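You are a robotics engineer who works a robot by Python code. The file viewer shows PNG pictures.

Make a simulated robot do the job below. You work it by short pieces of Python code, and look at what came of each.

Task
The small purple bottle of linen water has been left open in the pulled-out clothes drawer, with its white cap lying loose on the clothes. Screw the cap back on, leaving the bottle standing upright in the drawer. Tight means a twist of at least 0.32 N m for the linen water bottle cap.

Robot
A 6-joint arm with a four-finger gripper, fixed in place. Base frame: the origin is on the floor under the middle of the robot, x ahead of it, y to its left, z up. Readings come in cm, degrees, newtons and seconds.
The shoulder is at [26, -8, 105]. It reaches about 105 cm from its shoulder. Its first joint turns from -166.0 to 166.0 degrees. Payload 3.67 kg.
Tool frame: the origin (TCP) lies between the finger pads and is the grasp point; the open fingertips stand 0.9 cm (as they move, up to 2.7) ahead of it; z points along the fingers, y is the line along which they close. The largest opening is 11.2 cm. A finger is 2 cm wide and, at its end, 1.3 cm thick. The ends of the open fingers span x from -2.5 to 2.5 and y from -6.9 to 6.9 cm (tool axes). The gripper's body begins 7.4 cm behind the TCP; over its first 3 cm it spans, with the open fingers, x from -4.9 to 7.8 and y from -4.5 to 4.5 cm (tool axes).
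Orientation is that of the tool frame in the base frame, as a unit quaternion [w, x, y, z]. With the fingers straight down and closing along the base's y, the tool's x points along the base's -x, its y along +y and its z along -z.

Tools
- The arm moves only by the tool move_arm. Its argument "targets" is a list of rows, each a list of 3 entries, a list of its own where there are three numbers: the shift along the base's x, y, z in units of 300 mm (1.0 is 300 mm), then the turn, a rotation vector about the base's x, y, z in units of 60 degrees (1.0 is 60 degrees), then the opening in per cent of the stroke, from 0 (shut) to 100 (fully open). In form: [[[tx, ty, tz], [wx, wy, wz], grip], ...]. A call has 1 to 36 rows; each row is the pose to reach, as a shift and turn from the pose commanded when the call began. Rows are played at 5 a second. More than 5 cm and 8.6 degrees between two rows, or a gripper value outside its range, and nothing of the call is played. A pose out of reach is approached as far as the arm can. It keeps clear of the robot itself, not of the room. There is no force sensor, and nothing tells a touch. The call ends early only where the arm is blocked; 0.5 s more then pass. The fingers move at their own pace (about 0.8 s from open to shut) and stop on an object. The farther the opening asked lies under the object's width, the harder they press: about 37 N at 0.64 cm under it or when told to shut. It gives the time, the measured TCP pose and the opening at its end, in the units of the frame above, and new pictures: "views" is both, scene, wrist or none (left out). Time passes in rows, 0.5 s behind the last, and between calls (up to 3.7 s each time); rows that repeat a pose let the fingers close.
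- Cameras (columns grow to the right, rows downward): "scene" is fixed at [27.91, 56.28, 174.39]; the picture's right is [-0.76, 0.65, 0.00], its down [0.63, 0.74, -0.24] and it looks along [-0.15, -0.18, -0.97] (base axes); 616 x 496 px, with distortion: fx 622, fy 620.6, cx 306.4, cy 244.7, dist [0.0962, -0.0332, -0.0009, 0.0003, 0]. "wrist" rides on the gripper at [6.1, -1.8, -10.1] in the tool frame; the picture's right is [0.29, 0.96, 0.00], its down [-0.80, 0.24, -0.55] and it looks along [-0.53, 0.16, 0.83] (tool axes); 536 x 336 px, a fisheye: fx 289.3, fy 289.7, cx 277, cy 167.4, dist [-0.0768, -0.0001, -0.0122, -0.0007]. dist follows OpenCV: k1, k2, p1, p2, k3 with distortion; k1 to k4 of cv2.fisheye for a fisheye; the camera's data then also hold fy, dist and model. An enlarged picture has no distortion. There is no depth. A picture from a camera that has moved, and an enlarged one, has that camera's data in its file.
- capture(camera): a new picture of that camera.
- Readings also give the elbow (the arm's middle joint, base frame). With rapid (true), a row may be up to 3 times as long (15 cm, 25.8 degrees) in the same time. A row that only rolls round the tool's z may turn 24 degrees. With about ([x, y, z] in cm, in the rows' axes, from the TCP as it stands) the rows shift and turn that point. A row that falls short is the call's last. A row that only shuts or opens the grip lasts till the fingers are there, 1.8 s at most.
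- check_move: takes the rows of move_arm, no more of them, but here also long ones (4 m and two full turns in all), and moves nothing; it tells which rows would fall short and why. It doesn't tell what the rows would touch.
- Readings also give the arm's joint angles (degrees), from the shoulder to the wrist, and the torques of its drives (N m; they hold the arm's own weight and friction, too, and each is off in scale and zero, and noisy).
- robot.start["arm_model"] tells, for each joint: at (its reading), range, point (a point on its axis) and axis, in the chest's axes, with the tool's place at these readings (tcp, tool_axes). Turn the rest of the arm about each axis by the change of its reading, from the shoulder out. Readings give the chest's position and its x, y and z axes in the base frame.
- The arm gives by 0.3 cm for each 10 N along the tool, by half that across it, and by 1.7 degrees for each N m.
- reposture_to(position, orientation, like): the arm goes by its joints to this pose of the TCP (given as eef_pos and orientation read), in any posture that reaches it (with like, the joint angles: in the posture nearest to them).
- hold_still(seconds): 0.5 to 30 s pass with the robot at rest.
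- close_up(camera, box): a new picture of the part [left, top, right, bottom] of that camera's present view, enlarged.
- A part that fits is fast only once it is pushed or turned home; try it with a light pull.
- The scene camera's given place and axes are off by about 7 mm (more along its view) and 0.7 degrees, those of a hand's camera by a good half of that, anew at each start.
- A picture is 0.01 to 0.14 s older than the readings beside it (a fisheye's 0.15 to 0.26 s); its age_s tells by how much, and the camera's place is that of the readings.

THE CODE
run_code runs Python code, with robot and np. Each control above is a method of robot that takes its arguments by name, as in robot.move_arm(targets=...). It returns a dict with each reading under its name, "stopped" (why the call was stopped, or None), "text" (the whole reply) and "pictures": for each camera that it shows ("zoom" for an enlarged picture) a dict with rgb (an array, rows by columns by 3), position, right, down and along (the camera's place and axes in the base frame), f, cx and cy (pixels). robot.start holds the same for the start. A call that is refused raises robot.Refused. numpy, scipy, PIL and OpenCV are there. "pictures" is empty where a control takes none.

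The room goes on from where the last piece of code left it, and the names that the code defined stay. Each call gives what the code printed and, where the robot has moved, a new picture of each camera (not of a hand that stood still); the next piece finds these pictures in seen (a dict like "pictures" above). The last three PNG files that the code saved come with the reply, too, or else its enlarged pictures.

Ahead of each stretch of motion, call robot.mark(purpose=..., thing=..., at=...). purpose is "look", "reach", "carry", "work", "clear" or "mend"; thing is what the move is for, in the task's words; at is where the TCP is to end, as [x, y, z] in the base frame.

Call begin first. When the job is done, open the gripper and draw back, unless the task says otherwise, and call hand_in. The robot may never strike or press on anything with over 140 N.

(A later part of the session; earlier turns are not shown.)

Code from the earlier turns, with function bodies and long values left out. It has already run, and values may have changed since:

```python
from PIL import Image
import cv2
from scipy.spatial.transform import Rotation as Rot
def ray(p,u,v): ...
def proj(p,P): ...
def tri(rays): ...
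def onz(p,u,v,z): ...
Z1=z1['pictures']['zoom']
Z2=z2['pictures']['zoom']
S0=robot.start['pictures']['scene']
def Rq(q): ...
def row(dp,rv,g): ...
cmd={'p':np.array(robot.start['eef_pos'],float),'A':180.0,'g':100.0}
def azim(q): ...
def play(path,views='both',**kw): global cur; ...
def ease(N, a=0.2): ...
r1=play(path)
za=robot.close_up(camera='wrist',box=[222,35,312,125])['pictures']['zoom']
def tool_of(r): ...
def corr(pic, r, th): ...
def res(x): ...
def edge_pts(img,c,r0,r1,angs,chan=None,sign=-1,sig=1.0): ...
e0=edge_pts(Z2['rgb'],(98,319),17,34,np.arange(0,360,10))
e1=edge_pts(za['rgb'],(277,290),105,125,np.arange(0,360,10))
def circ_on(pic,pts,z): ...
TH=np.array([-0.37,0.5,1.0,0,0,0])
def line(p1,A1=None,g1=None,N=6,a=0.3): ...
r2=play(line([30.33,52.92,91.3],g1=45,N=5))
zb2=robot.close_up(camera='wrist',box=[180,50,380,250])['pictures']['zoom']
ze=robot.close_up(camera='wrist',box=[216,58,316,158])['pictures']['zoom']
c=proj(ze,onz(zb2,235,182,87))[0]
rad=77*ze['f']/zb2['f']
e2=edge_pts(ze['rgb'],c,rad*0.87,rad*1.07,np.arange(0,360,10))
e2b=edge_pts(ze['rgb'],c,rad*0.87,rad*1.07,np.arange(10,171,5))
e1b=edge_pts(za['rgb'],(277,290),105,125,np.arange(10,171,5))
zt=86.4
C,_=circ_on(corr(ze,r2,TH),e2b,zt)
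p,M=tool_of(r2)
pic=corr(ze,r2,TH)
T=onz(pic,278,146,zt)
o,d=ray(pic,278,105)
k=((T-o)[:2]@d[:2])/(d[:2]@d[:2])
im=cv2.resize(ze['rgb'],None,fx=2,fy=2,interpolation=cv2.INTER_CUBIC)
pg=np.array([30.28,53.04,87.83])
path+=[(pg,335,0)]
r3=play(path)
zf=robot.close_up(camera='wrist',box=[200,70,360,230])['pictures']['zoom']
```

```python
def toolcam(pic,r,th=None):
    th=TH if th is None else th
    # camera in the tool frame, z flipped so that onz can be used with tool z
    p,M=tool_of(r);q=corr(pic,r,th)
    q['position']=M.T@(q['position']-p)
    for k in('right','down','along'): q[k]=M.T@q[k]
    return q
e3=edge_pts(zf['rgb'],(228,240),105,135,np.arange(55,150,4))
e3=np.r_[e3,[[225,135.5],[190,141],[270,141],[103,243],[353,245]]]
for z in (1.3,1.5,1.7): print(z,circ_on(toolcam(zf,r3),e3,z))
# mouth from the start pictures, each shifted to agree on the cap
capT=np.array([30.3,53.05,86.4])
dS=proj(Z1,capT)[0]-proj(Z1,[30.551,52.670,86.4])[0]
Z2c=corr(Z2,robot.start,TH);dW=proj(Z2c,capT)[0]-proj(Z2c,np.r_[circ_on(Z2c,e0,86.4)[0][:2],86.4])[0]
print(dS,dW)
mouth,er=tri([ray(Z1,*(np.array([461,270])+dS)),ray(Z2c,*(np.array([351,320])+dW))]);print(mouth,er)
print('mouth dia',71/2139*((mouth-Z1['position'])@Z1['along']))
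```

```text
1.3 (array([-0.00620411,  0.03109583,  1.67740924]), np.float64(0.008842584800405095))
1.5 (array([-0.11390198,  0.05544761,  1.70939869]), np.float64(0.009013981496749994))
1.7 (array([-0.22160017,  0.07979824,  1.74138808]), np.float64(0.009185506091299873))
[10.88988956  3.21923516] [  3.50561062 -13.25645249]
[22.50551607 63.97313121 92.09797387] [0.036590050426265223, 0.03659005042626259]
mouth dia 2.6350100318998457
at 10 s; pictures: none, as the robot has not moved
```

```python
robot.mark(purpose='carry',thing='white cap onto the linen water bottle',at=[22.5,63.95,94.5])
P0=cmd['p'].copy();P1=np.r_[P0[:2],101.0];P2=np.array([22.5,63.95,100.3])
path=[((1-s)**2*P0+2*s*(1-s)*P1+s*s*P2,335,0) for s in ease(12,0.25)]
r4=play(path)
print(proj(corr(r4['pictures']['wrist'],r4,TH),mouth))
zg=robot.close_up(camera='wrist',box=[205,45,335,175])['pictures']['zoom']
```

```text
time_s: 12.6
eef_pos: [22.39, 63.94, 100.26]
orientation: [0.002, 0.976, -0.216, -0.003]
gripper_width: 3.18
joint angles: [-98.4, 48.1, 0.0, 57.2, 0.2, 74.6, -56.9]
joint torques: [0.19, -29.47, -0.67, -13.59, -1.67, 0.12, -0.1]
elbow: [20.97, 25.7, 130.39]
joints allow a turn about the tool's z of: [220.0, -110.0]
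chest position: [26.15, 0.25, 104.9]
chest axes: [[1.0, 0.0, -0.0009], [0.0, 1.0, -0.0017], [0.0009, 0.0017, 1.0]]
stopped None cmd {'p': array([ 22.5 ,  63.95, 100.3 ]), 'A': 335, 'g': 0} A meas 335.04111159958984
[[271.2689717   88.28316408]]
at 13 s; pictures: scene, wrist, 025_zoom.png
```

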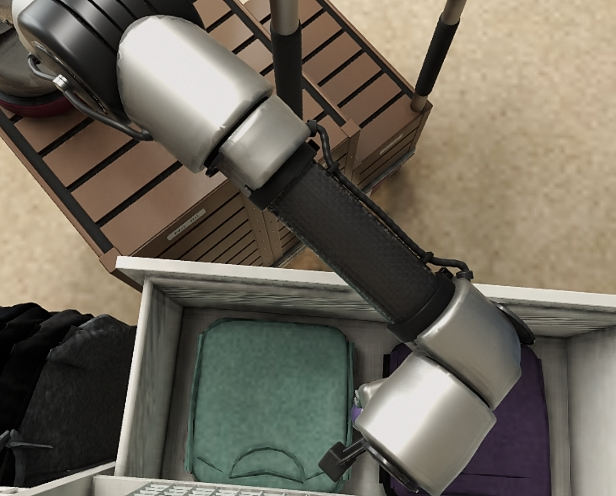

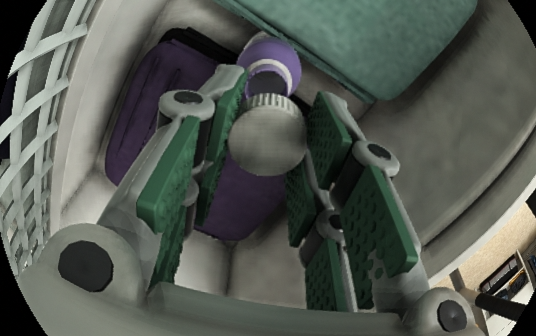

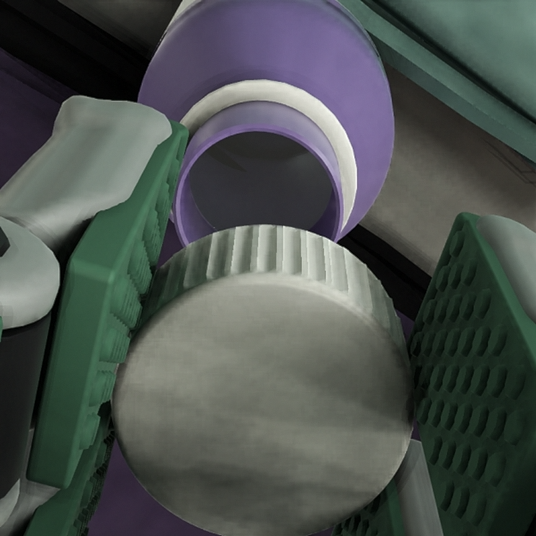

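```python
zh=robot.close_up(camera='wrist',box=[222,25,316,119])['pictures']['zoom']
c=proj(zh,onz(zg,258,208,92))[0];k=zh['f']/zg['f'];print(c,k,zh['f'])
blue=lambda a:a[...,2]
em=edge_pts(zh['rgb'],c,66*k,82*k,np.arange(170,375,5),chan=blue,sign=1)   # inner edge of the rim
def show(pic,sets,name='e.png',gain=1.0):
    im=cv2.resize(np.clip(pic['rgb']*gain,0,255).astype(np.uint8),None,fx=2,fy=2,interpolation=cv2.INTER_CUBIC)
    for pts,col in sets:
        for u,v in pts: cv2.circle(im,(int(round(2*u+.5)),int(round(2*v+.5))),2,col,-1)
    Image.fromarray(im).save(name)
eSm=edge_pts(Z1['rgb'],(461,270),27,35,np.arange(0,360,10),chan=blue,sign=1,sig=0.6)
for z in (91.5,92,92.5): print(z,circ_on(corr(zh,r4,TH),em,z),circ_on(Z1,eSm,z))
show(zh,[(em,(255,0,0))])
show(Z1,[(eSm,(255,0,0))],'e2.png')
```

```text
[260.55827745 385.98648608] 1.2806397619490422 1377.2
91.5 (array([22.19051162, 64.31653859,  1.36483006]), np.float64(0.010892933966870934)) (array([22.73921352, 63.62403453,  1.25644607]), np.float64(0.047756898525066475))
92 (array([22.35494716, 64.2760647 ,  1.32689808]), np.float64(0.010589170682948765)) (array([22.77040108, 63.57970423,  1.24884197]), np.float64(0.04746548965940412))
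92.5 (array([22.5193853 , 64.23559012,  1.28896543]), np.float64(0.010285488596372025)) (array([22.80158865, 63.53537387,  1.24123793]), np.float64(0.04717408425738356))
at 13 s; pictures: e.png, e2.png
```

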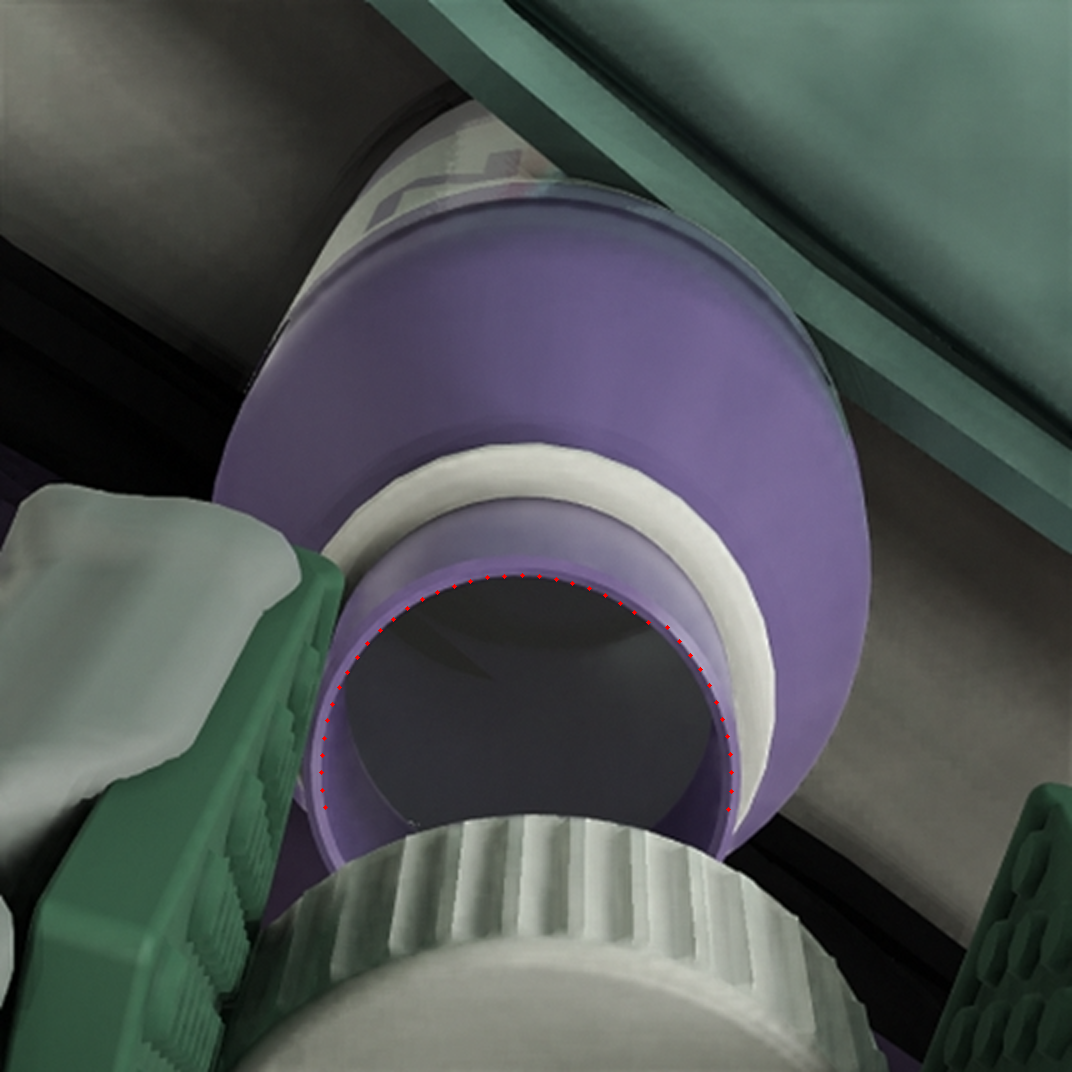

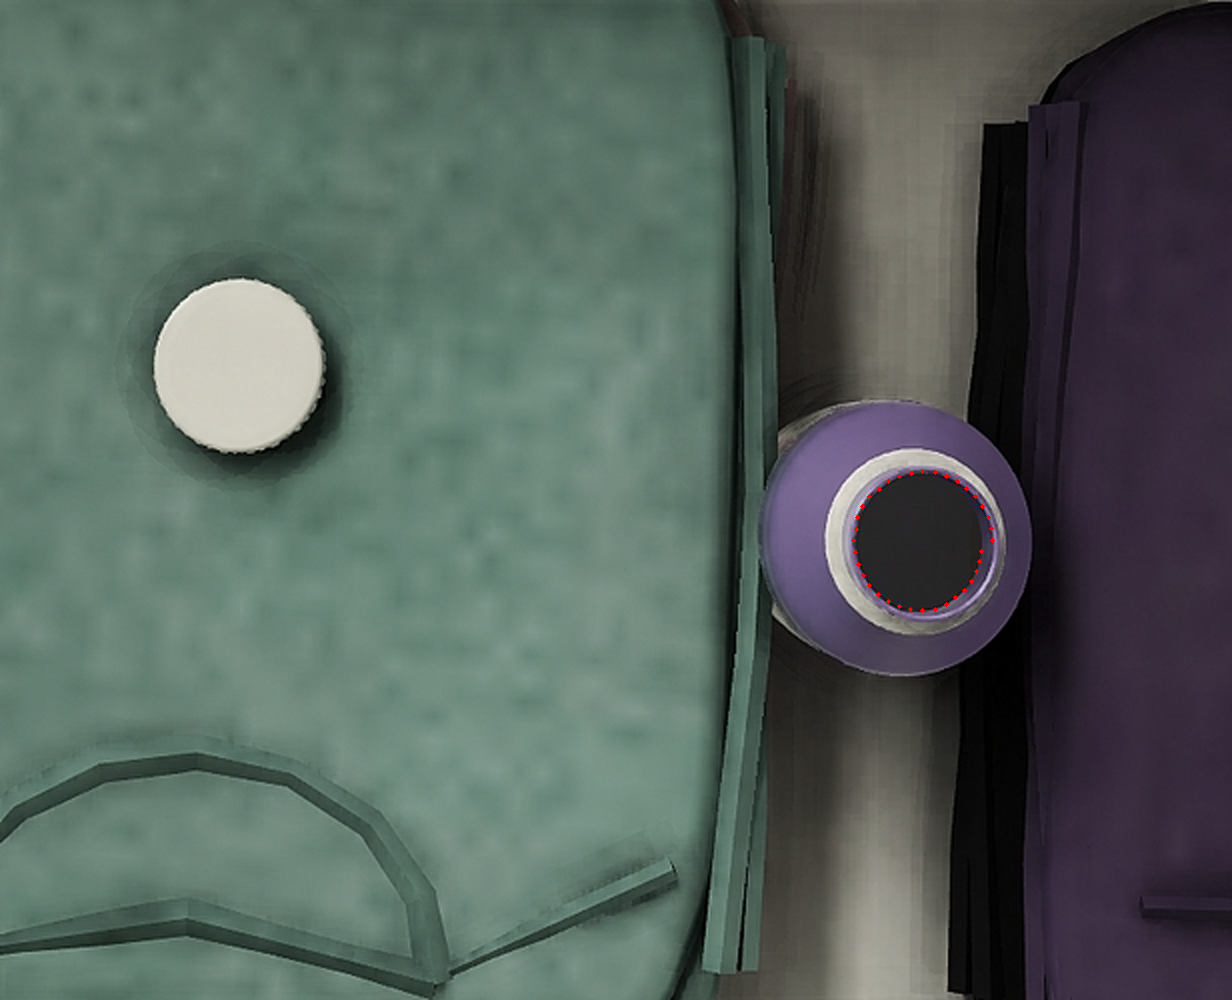

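```python
green=lambda a:a[...,1]
ec=edge_pts(zh['rgb'],(262,356),108,142,np.arange(222,395,4),chan=green,sign=-1)
eSc=edge_pts(Z1['rgb'],(457.5,270.5),42,52,np.arange(0,360,8),chan=green,sign=-1,sig=0.6)
eSm2=edge_pts(Z1['rgb'],(461.5,270.5),31,37,np.r_[np.arange(105,290,8)],chan=blue,sign=1,sig=0.6)
for z in (90.5,91,91.5): print('collar',z,circ_on(corr(zh,r4,TH),ec,z),circ_on(Z1,eSc,z))
for z in (92,92.5): print('rim',z,circ_on(Z1,eSm2,z))
for z in (7.6,7.9,8.2): print('tool',z,circ_on(toolcam(zh,r4),em,z))
show(zh,[(ec,(255,0,0))])
im=cv2.resize(Z1['rgb'][190:350,370:530],None,fx=6,fy=6,interpolation=cv2.INTER_CUBIC)
for u,v in np.r_[eSc,eSm2]: cv2.circle(im,(int(round(6*(u-370)+2.5)),int(round(6*(v-190)+2.5))),2,(255,0,0),-1)
Image.fromarray(im).save('e2.png')
```

```text
collar 90.5 (array([22.41896572, 64.29587104,  1.7108104 ]), np.float64(0.01789923951712907)) (array([22.77642604, 63.65381363,  1.70341077]), np.float64(0.02848441681833244))
collar 91 (array([22.56860972, 64.25814514,  1.66589023]), np.float64(0.017404890938062502)) (array([22.80702421, 63.60985434,  1.69325325]), np.float64(0.028313015654752083))
collar 91.5 (array([22.71825443, 64.22041883,  1.62096947]), np.float64(0.01691087941281248)) (array([22.83762241, 63.56589505,  1.68309572]), np.float64(0.028141613739528698))
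rim 92 (array([22.76038611, 63.6326023 ,  1.29104641]), np.float64(0.01952003754955062))
rim 92.5 (array([22.79167607, 63.58796681,  1.28318072]), np.float64(0.019398411410119668))
tool 7.6 (array([ 0.08081699, -0.37179734,  1.2774493 ]), np.float64(0.01024859769784851))
tool 7.9 (array([-0.01722847, -0.35377048,  1.30017238]), np.float64(0.010431360584107395))
tool 8.2 (array([-0.11527305, -0.33574382,  1.32289522]), np.float64(0.010614146076545015))
at 13 s; pictures: e.png, e2.png
```

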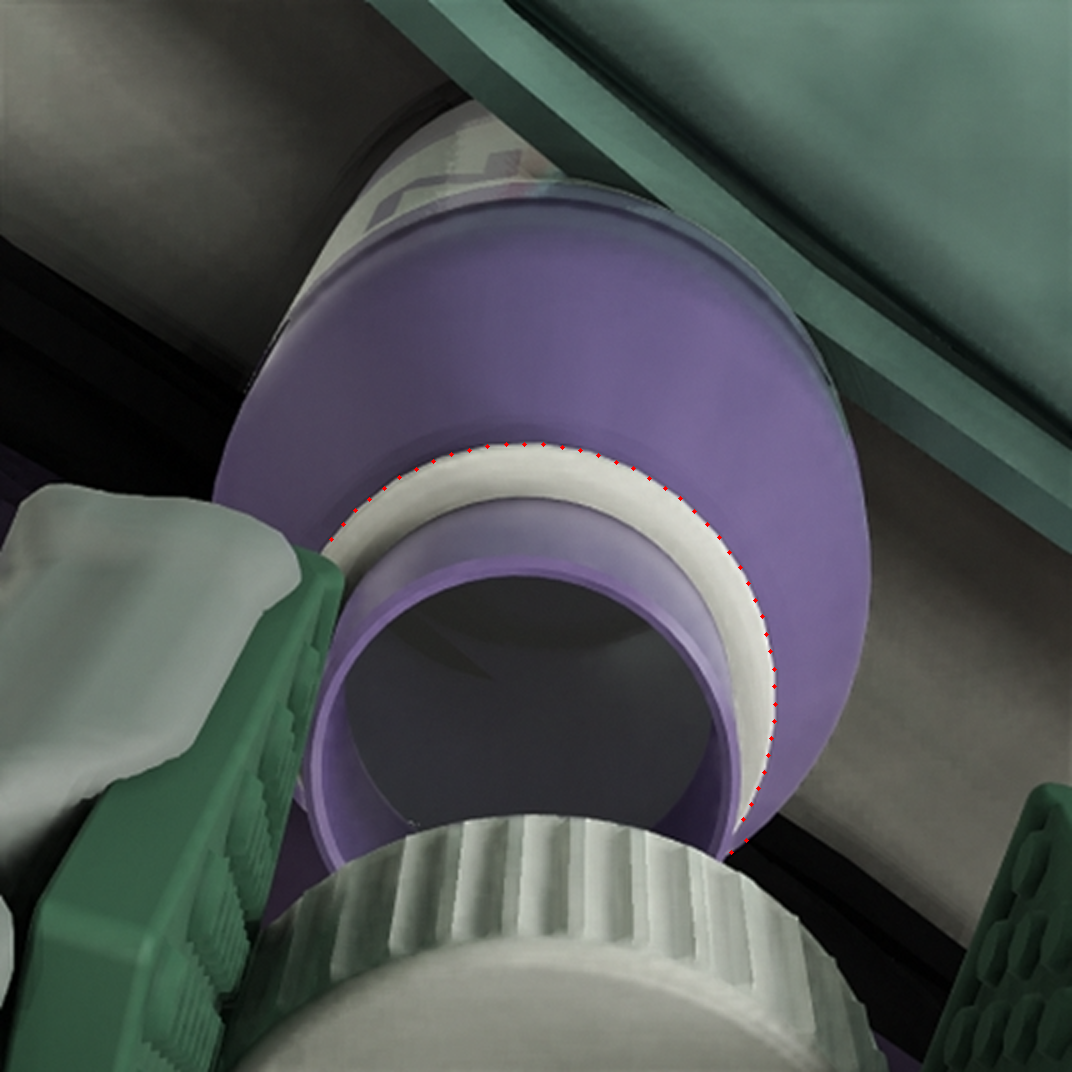

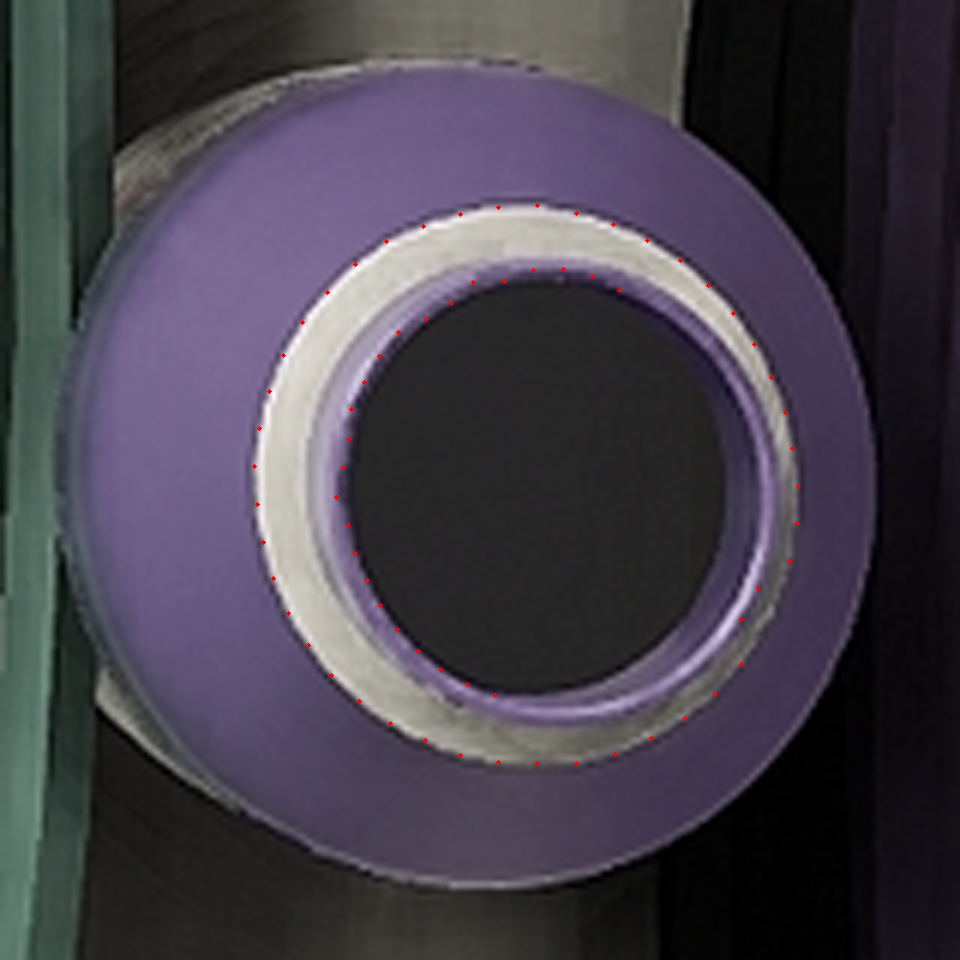

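```python
r5=play(line([22.66,64.29,96.0],N=5))
zi=robot.close_up(camera='wrist',box=[205,35,335,165])['pictures']['zoom']
```

```text
time_s: 14.1
eef_pos: [22.59, 64.23, 96.24]
orientation: [0.002, 0.976, -0.216, -0.003]
gripper_width: 3.18
joint angles: [-98.2, 50.1, 0.0, 60.0, 0.2, 69.9, -57.1]
joint torques: [0.07, -29.31, -0.33, -13.75, -1.64, 0.01, -0.03]
elbow: [20.96, 26.58, 129.27]
joints allow a turn about the tool's z of: [230.0, -110.0]
chest position: [26.15, 0.25, 104.9]
chest axes: [[1.0, 0.0, -0.0009], [0.0, 1.0, -0.0017], [0.0009, 0.0017, 1.0]]
stopped None cmd {'p': array([22.66, 64.29, 96.  ]), 'A': np.float64(335.0), 'g': np.float64(0.0)} A meas 335.04111159958984
at 14 s; pictures: scene, wrist, 029_zoom.png
```

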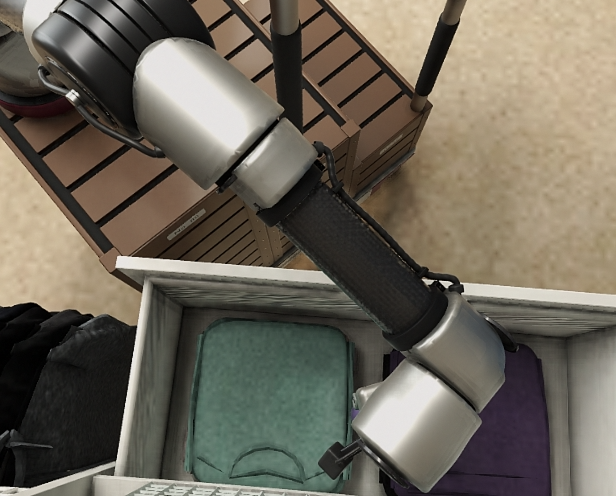

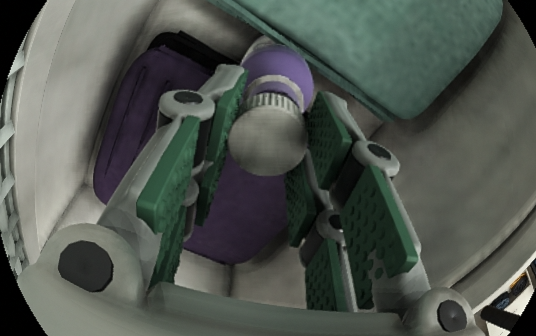

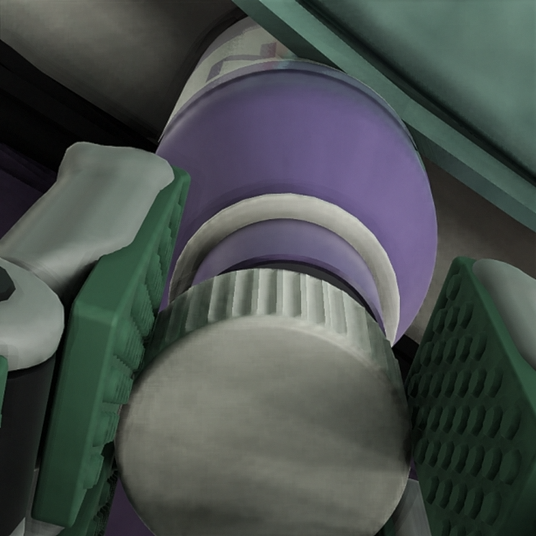

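```python
zj=robot.close_up(camera='wrist',box=[220,70,330,180])['pictures']['zoom']
k=zj['f']/zi['f'];c=proj(zj,onz(zi,284,306,90.6))[0]
ec5=edge_pts(zj['rgb'],c,104*k,122*k,np.arange(192,372,4),chan=green,sign=-1)
c2=proj(zj,onz(zi,264,445,94.7))[0]
ecap=edge_pts(zj['rgb'],c2,125*k,155*k,np.arange(35,150,4),sign=-1)
ecapb=edge_pts(zj['rgb'],c2,166*k,182*k,np.arange(255,305,2),chan=green,sign=-1)
T=toolcam(zj,r5)
for z in (5.4,5.6,5.8): print('collar',z,circ_on(T,ec5,z))
for z in (1.4,1.5,1.6): print('cap',z,circ_on(T,ecap,z))
def ring(T,x,y,r,z,step=6):
    a=np.radians(np.arange(0,360,step));return proj(T,np.c_[x+r*np.cos(a),y+r*np.sin(a),np.full(len(a),z)])
show(zj,[(ec5,(255,0,0)),(ecap,(255,0,0)),(ring(T,-.09,.05,1.70,1.47),(0,255,0)),(ring(T,-.09,.05,1.70,2.92),(0,255,255))])
print('collar before',circ_on(toolcam(zh,r4),ec,9.66))
```

```text
collar 5.4 (array([0.21586165, 0.14221518, 1.65316001]), np.float64(0.002708321029812023))
collar 5.6 (array([0.14173719, 0.16109043, 1.67604241]), np.float64(0.0027458098126448))
collar 5.8 (array([0.06761276, 0.17996569, 1.69892479]), np.float64(0.0027832986299916995))
cap 1.4 (array([-0.04947683,  0.02815856,  1.64535857]), np.float64(0.017586763866645153))
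cap 1.5 (array([-0.10316971,  0.04009643,  1.66121046]), np.float64(0.017757280088165784))
cap 1.6 (array([-0.1568622 ,  0.05203429,  1.67706277]), np.float64(0.01792781627719905))
collar before (array([-0.04532161, -0.38989282,  1.70026994]), np.float64(0.01737696076273522))
at 14 s; pictures: e.png
```

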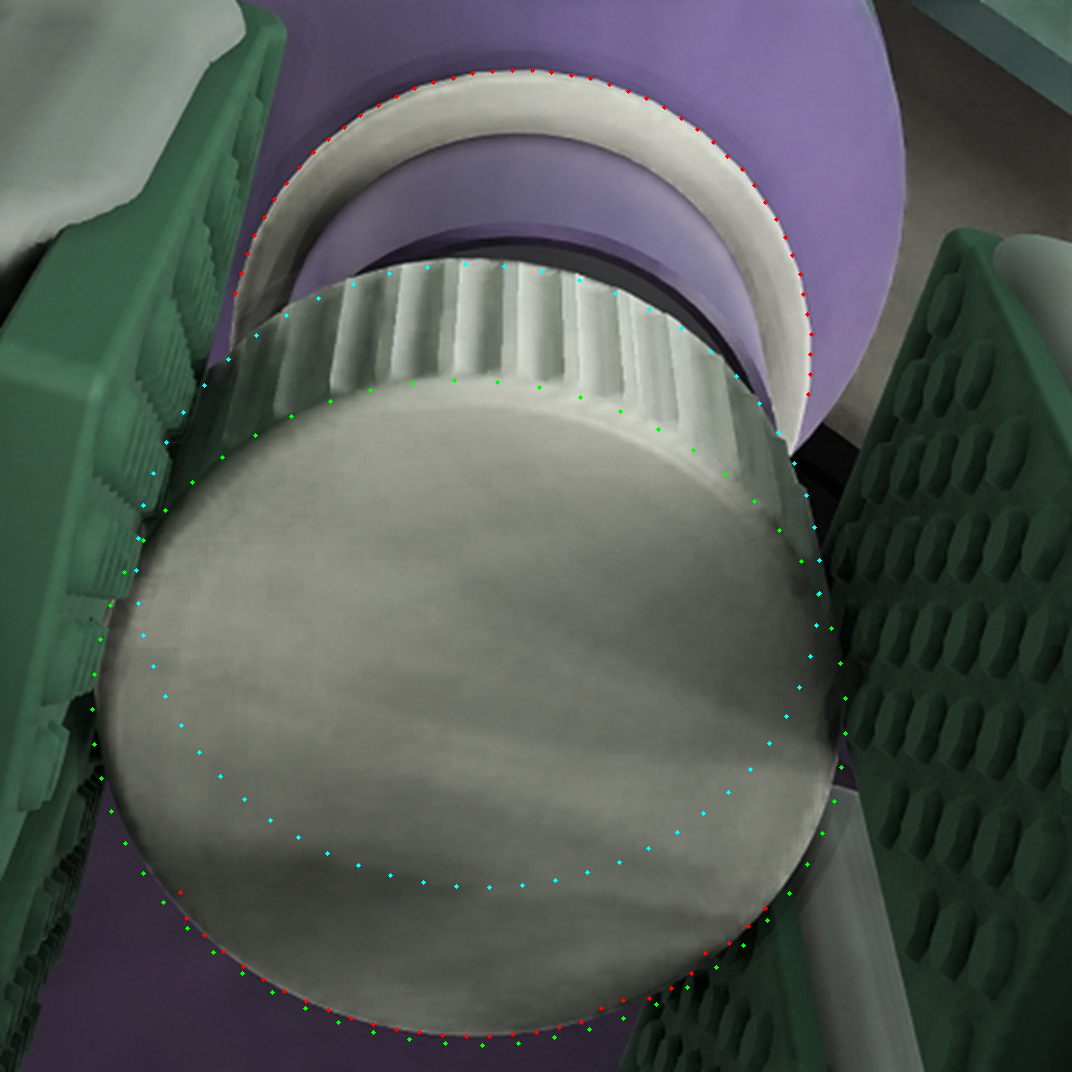

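```python
path=[(np.array([22.70,64.19,95.75]),335,0),(np.array([22.71,64.14,95.35]),335,0),(np.array([22.71,64.14,94.9]),335,0),(np.array([22.71,64.14,94.5]),335,0),(np.array([22.71,64.14,94.15]),335,0),(np.array([22.71,64.14,93.9]),335,0)]
r6=play(path)
zk=robot.close_up(camera='wrist',box=[205,35,345,185])['pictures']['zoom']
```

```text
time_s: 15.7
eef_pos: [22.6, 64.16, 94.07]
orientation: [0.001, 0.976, -0.216, -0.002]
gripper_width: 3.18
joint angles: [-98.2, 50.8, 0.0, 61.8, 0.2, 67.3, -57.1]
joint torques: [0.49, -28.37, -0.47, -12.71, -1.34, 0.26, -0.17]
elbow: [21.12, 26.88, 128.49]
joints allow a turn about the tool's z of: [230.0, -110.0]
chest position: [26.15, 0.25, 104.9]
chest axes: [[1.0, 0.0, -0.0009], [0.0, 1.0, -0.0017], [0.0009, 0.0017, 1.0]]
stopped None cmd {'p': array([22.71, 64.14, 93.9 ]), 'A': 335, 'g': 0} A meas 335.0415758703607
at 16 s; pictures: scene, wrist, 033_zoom.png
```

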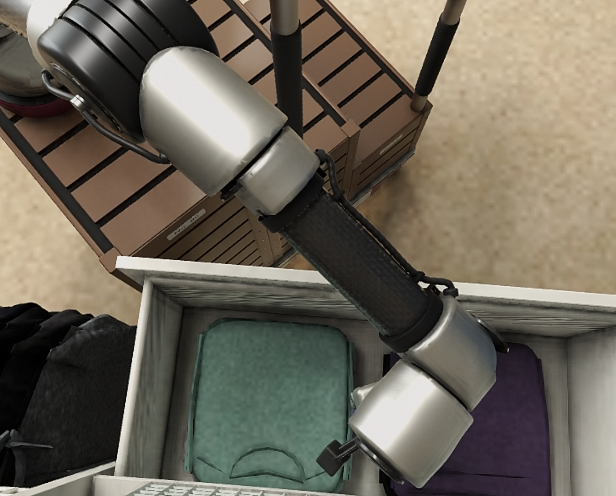

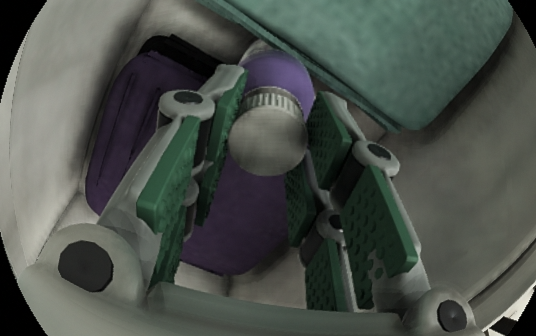

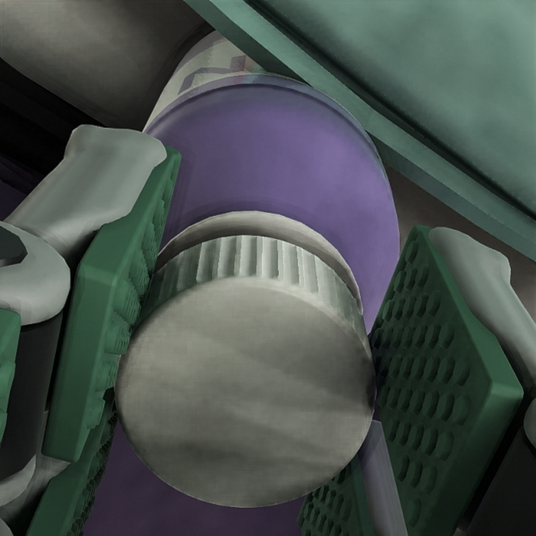

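```python
zm=robot.close_up(camera='wrist',box=[225,70,325,170])['pictures']['zoom']
T=toolcam(zm,r6)
c=proj(T,[0,0.05,3.55])[0];rad=1.7*zm['f']/13.9
e6=edge_pts(zm['rgb'],c,rad*0.88,rad*1.12,np.arange(225,335,3),chan=lambda a:a[...,1]-a[...,2],sign=-1)
for z in (3.3,3.5,3.7): print(z,circ_on(T,e6,z))
show(zm,[(e6,(255,0,0)),(ring(T,-.05,.04,1.70,1.5),(0,255,0)),(ring(T,-.05,.04,1.70,2.95),(0,255,255))],gain=1.3)
# Jacobian for force estimates
am=robot.start['arm_model']
def fk(q):
    R=np.eye(3);t=np.zeros(3);ax=[];pt=[]
    for i in range(7):
        a=np.array(am['axis'][i],float);P=np.array(am['point'][i],float)
        ax.append(R@a);pt.append(R@P+t)
        if np.linalg.norm(a)>0:
            Ri=Rot.from_rotvec(a/np.linalg.norm(a)*np.radians(q[i]-am['at'][i])).as_matrix()
            t=R@(P-Ri@P)+t;R=R@Ri
    tcp=R@np.array(am['tcp'])+t
    J=np.array([np.r_[np.cross(a,(tcp-p_)/100),a] for a,p_ in zip(ax,pt)])
    return tcp,J
tcp,J=fk(r6['joint angles']);print(tcp+r6['chest position']);print(J.round(3))
```

```text
3.3 (array([0.30651587, 0.04249705, 1.61922751]), np.float64(0.002322213182995357))
3.5 (array([0.21932495, 0.0629465 , 1.64537316]), np.float64(0.0023597103536447165))
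3.7 (array([0.13213404, 0.08339596, 1.67151879]), np.float64(0.0023972075244943058))
[22.59692054 64.08743228 94.30419369]
[[ 0.719  0.035  0.001  0.001  0.001 -1.   ]
 [ 0.016 -0.106 -0.717 -0.99  -0.143 -0.001]
 [-0.     0.     0.     0.     0.     0.   ]
 [ 0.049 -0.34  -0.363 -0.99  -0.143 -0.001]
 [-0.212 -0.057 -0.063 -0.131  0.914 -0.384]
 [ 0.033 -0.234 -0.    -0.99  -0.141  0.002]
 [-0.     0.     0.    -0.003  0.002 -1.   ]]
at 16 s; pictures: e.png
```

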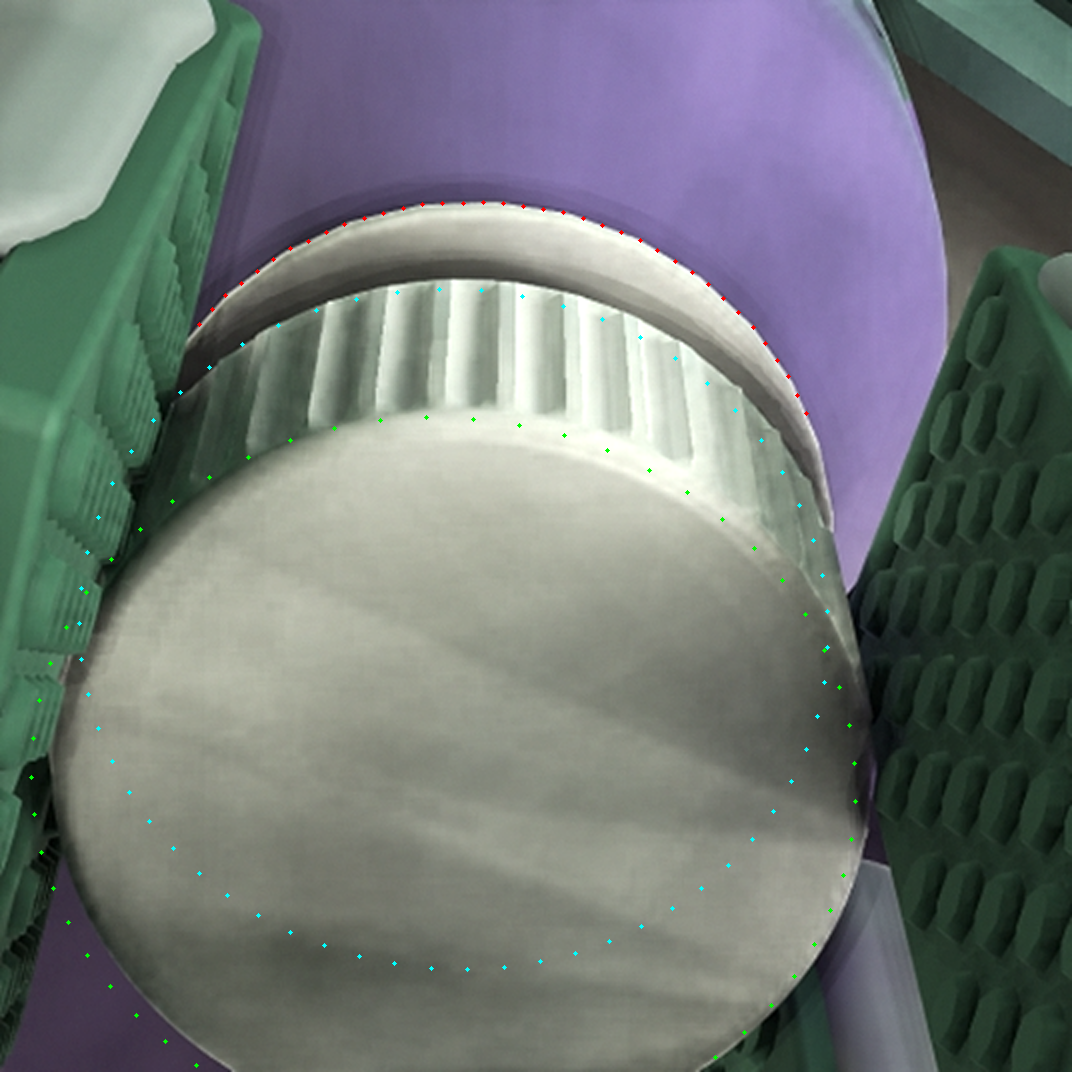

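```python
robot.mark(purpose='work',thing='screw the white cap on',at=[22.7,64.14,93.6])
N=16;path=[]
for i,s in enumerate(ease(N,0.15)):
    z=93.9-0.25*min(1,(i+1)/2)-0.07*s
    path.append((np.array([22.71,64.14,z]),335-110*s,0))
r7=play(path)
zn=robot.close_up(camera='wrist',box=[195,20,355,180])['pictures']['zoom']
```

```text
time_s: 19.2
eef_pos: [22.55, 64.04, 93.95]
orientation: [0.0, -0.383, 0.924, 0.002]
gripper_width: 3.18
joint angles: [-98.4, 50.7, 0.0, 62.2, -0.1, 66.6, 53.3]
joint torques: [0.33, -24.19, -0.13, -10.42, -0.91, 0.05, 0.0]
elbow: [20.86, 27.04, 128.68]
joints allow a turn about the tool's z of: [120.0, -220.0]
chest position: [26.14, 0.2, 104.9]
chest axes: [[1.0, 0.0, -0.0009], [0.0, 1.0, -0.0013], [0.0009, 0.0013, 1.0]]
stopped None cmd {'p': array([22.71, 64.14, 93.58]), 'A': np.float64(224.99999999999997), 'g': 0} A meas 225.02806323670106
at 19 s; pictures: scene, wrist, 037_zoom.png
```

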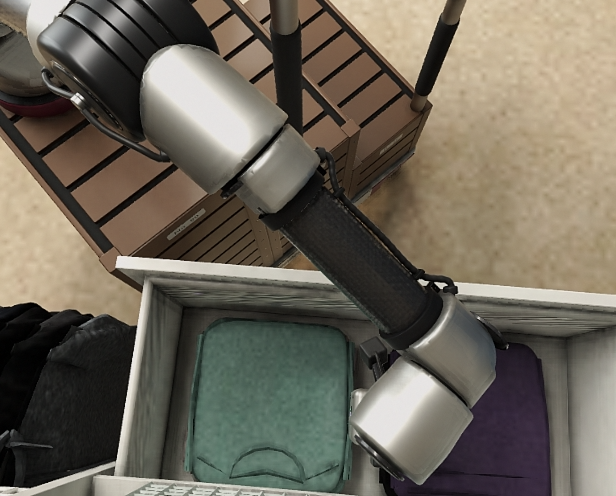

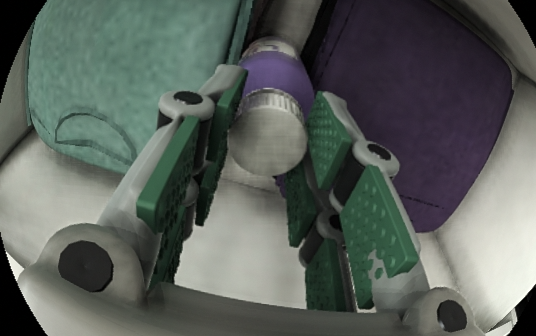

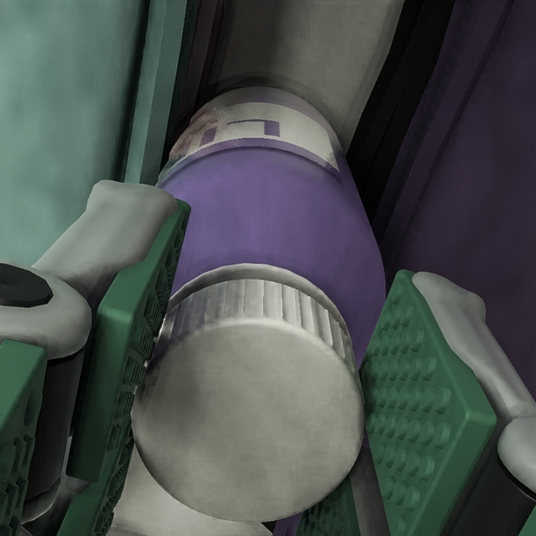

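```python
def unwrap(pic,cx,cy,R=2.68,z0=78,z1=90,a0=120,a1=480):
    az=np.radians(np.arange(a0,a1,1/3));zz=np.arange(z1,z0,-0.05)
    AA,ZZ=np.meshgrid(az,zz)
    P=np.c_[cx+R*np.cos(AA.ravel()),cy+R*np.sin(AA.ravel()),ZZ.ravel()]
    uv=proj(pic,P).astype(np.float32)
    im=cv2.remap(pic['rgb'],uv[:,0].reshape(AA.shape),uv[:,1].reshape(AA.shape),cv2.INTER_CUBIC)
    vis=(np.cos(az)*(pic['position'][0]-cx)+np.sin(az)*(pic['position'][1]-cy))>R
    im[:,~vis]=0
    im=np.clip(im*1.3,0,255).astype(np.uint8)
    for a in range(a0,a1,30):
        cv2.line(im,((a-a0)*3,0),((a-a0)*3,12),(255,255,0),1);cv2.putText(im,str(a%360),((a-a0)*3+2,24),0,0.4,(255,255,0),1)
    return im
Z2d=dict(Z2c);dd=proj(Z2c,[22.5,64.2,92.35])[0]-np.array([351,320]);Z2d['cx']-=dd[0];Z2d['cy']-=dd[1]
def axis_of(r): 
    p,M=tool_of(r);return (p+M@np.array([0,0.08,3]))[:2]
U=[unwrap(Z2d,22.5,64.2),unwrap(corr(zh,r4,TH),22.46,64.27),unwrap(corr(zk,r6,TH),*axis_of(r6)),unwrap(corr(zn,r7,TH),*axis_of(r7))]
Image.fromarray(np.vstack(U)).save('u.png')
```

```text
at 19 s; pictures: u.png
```

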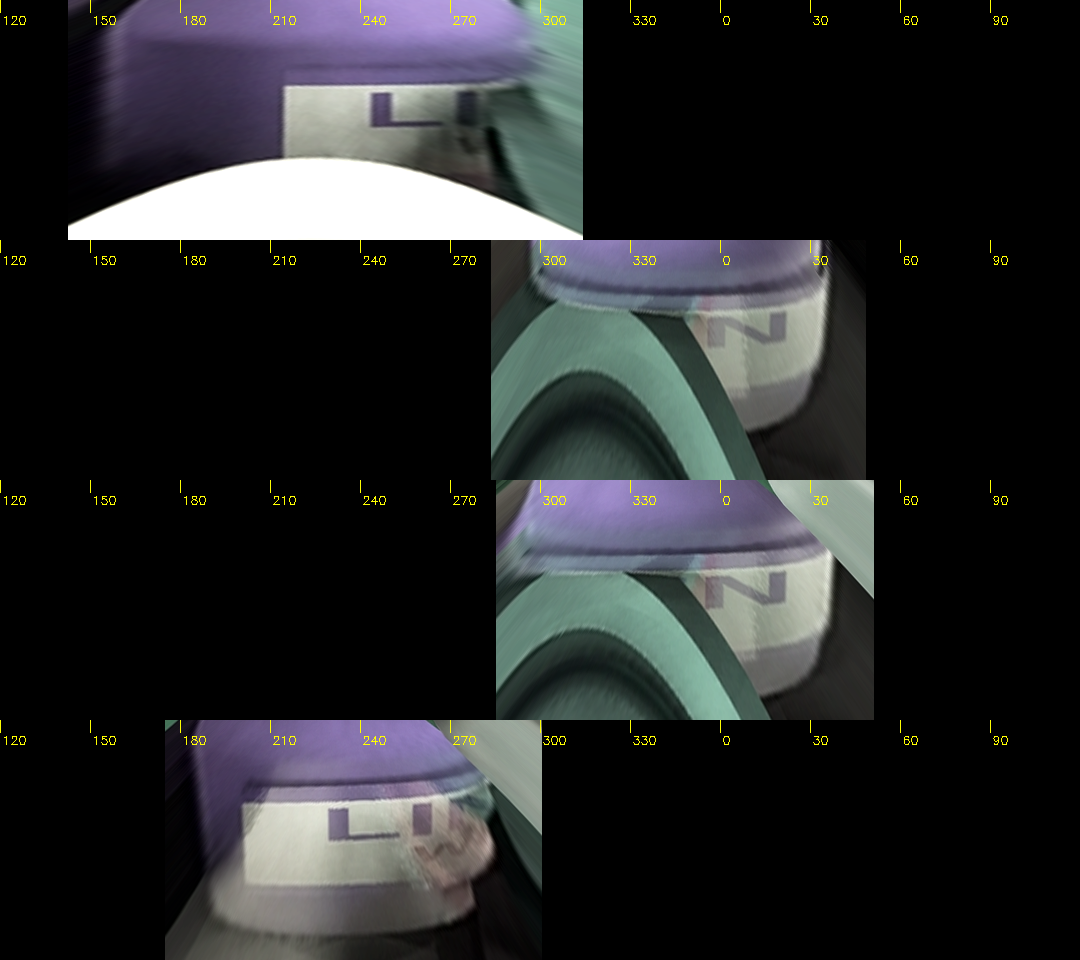

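```python
S7=r7['pictures']['scene']['rgb'];S6=r6['pictures']['scene']['rgb'];S1=S0['rgb']
def shift(a,b,box):
    l,t,r,bm=box
    A=cv2.cvtColor(a[t:bm,l:r],cv2.COLOR_RGB2GRAY).astype(np.float32);B=cv2.cvtColor(b[t:bm,l:r],cv2.COLOR_RGB2GRAY).astype(np.float32)
    Wm=np.eye(2,3,dtype=np.float32)
    cc,Wm=cv2.findTransformECC(A,B,Wm,cv2.MOTION_TRANSLATION);return Wm[:,2].round(2),round(cc,3)
for nm,S in (('r6',S6),('r7',S7)):
    print(nm,'green',shift(S1,S,(215,430,315,480)),shift(S1,S,(190,312,260,350)),'purple',shift(S1,S,(520,440,565,490)),'drawer',shift(S1,S,(110,250,190,320)))
zo=robot.close_up(camera='wrist',box=[225,70,325,170])['pictures']['zoom']
zp=robot.close_up(camera='wrist',box=[215,0,335,100])['pictures']['zoom']
show(zo,[],'e.png',1.2);show(zp,[],'e2.png',1.8)
```

```text
r6 green (array([ 0.1 , -0.08], dtype=float32), 0.969) (array([-0.2 , -0.15], dtype=float32), 0.988) purple (array([-0.08,  0.17], dtype=float32), 0.991) drawer (array([-0.07, -0.04], dtype=float32), 0.998)
r7 green (array([ 0.07, -0.08], dtype=float32), 0.973) (array([-0.23, -0.32], dtype=float32), 0.985) purple (array([-0.1,  0.2], dtype=float32), 0.99) drawer (array([-0.09, -0.03], dtype=float32), 0.998)
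at 19 s; pictures: e.png, e2.png
```

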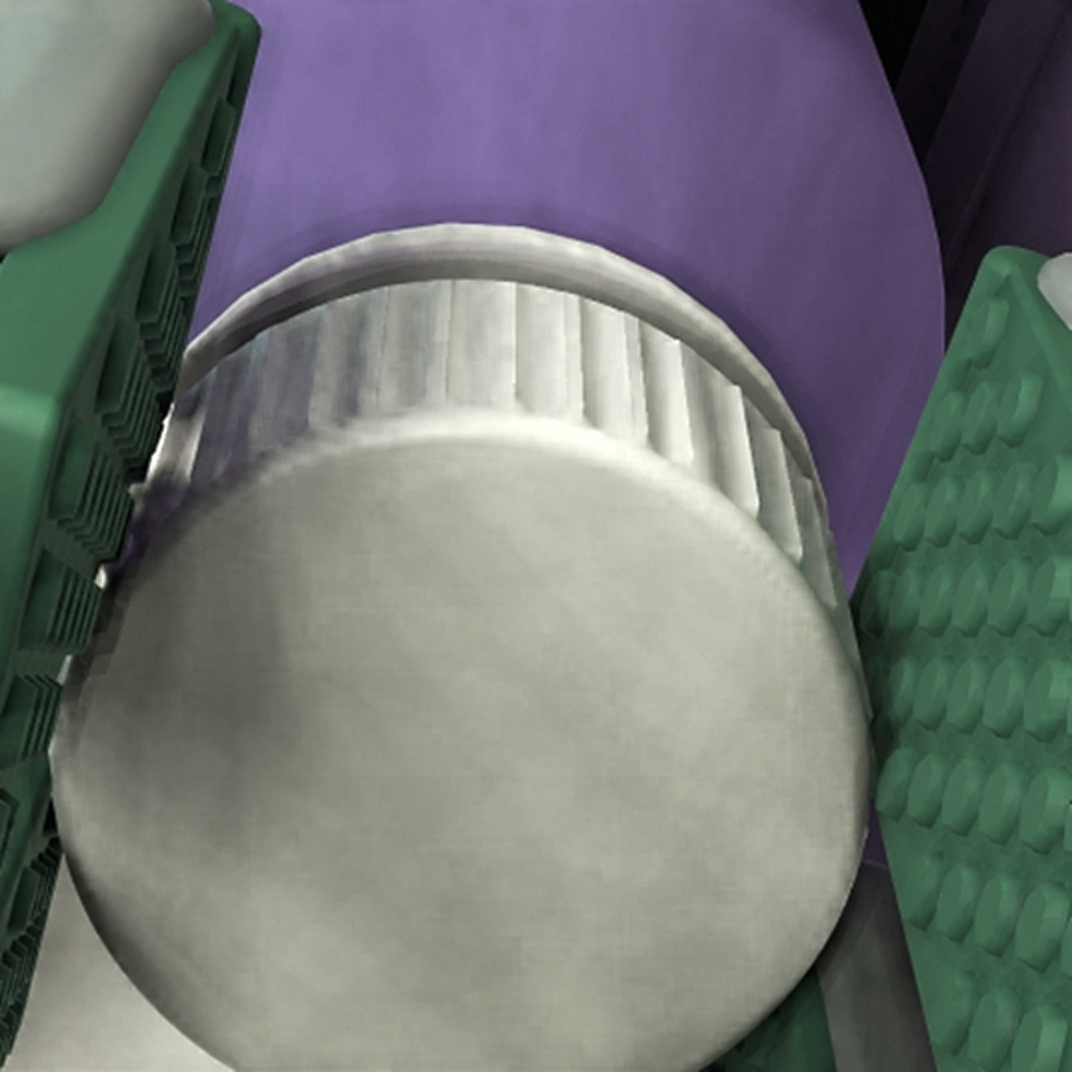

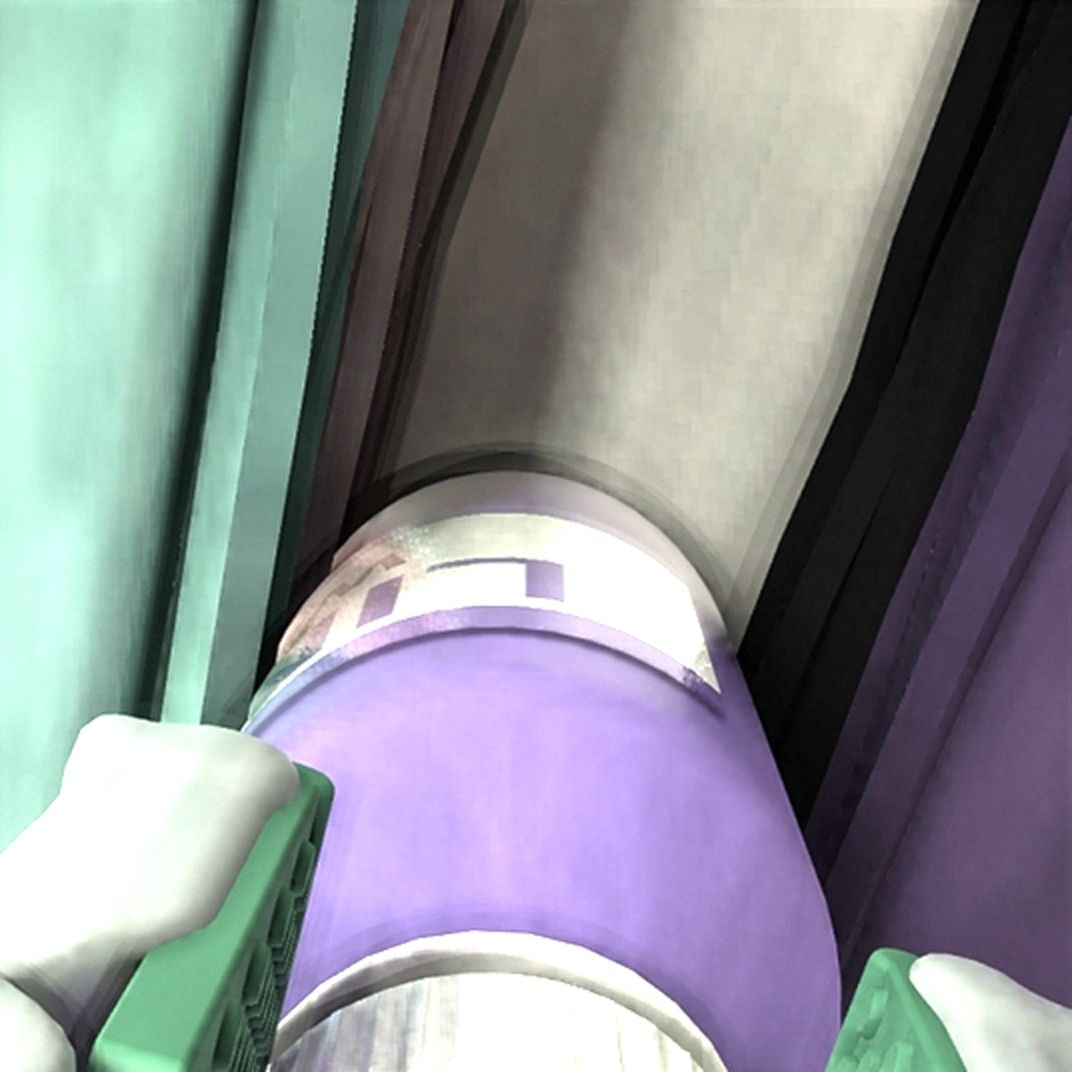

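```python
N=17;path=[(np.array([22.69,64.14,93.35]),225,0)]
for i,s in enumerate(ease(N,0.15)):
    path.append((np.array([22.68,64.14,93.12-0.09*s]),225-114*s,0))
r8=play(path)
zq=robot.close_up(camera='wrist',box=[195,20,355,180])['pictures']['zoom']
zr8=robot.close_up(camera='wrist',box=[225,70,325,170])['pictures']['zoom']
U=[unwrap(Z2d,22.5,64.2,a0=30,a1=390),unwrap(corr(zn,r7,TH),*axis_of(r7),a0=30,a1=390),unwrap(corr(zq,r8,TH),*axis_of(r8),a0=30,a1=390)]
Image.fromarray(np.vstack(U)).save('u.png');show(zq,[],'e.png',1.4);show(zr8,[],'e2.png',1.2)
```

```text
time_s: 23.0
eef_pos: [22.55, 64.04, 93.77]
orientation: [0.001, 0.564, 0.826, 0.0]
gripper_width: 3.18
joint angles: [-98.3, 51.2, 0.0, 61.6, -0.1, 67.3, 167.1]
joint torques: [0.51, -20.62, -0.16, -8.32, -0.2, -0.54, -0.14]
elbow: [20.89, 27.19, 128.57]
joints allow a turn about the tool's z of: [0.0, -340.0]
chest position: [26.13, 0.16, 104.91]
chest axes: [[1.0, 0.0, -0.0008], [0.0, 1.0, -0.0008], [0.0008, 0.0008, 1.0]]
stopped None cmd {'p': array([22.68, 64.14, 93.03]), 'A': np.float64(111.0), 'g': 0} A meas 111.34874272564338
at 23 s; pictures: scene, wrist, u.png, e.png, e2.png
```

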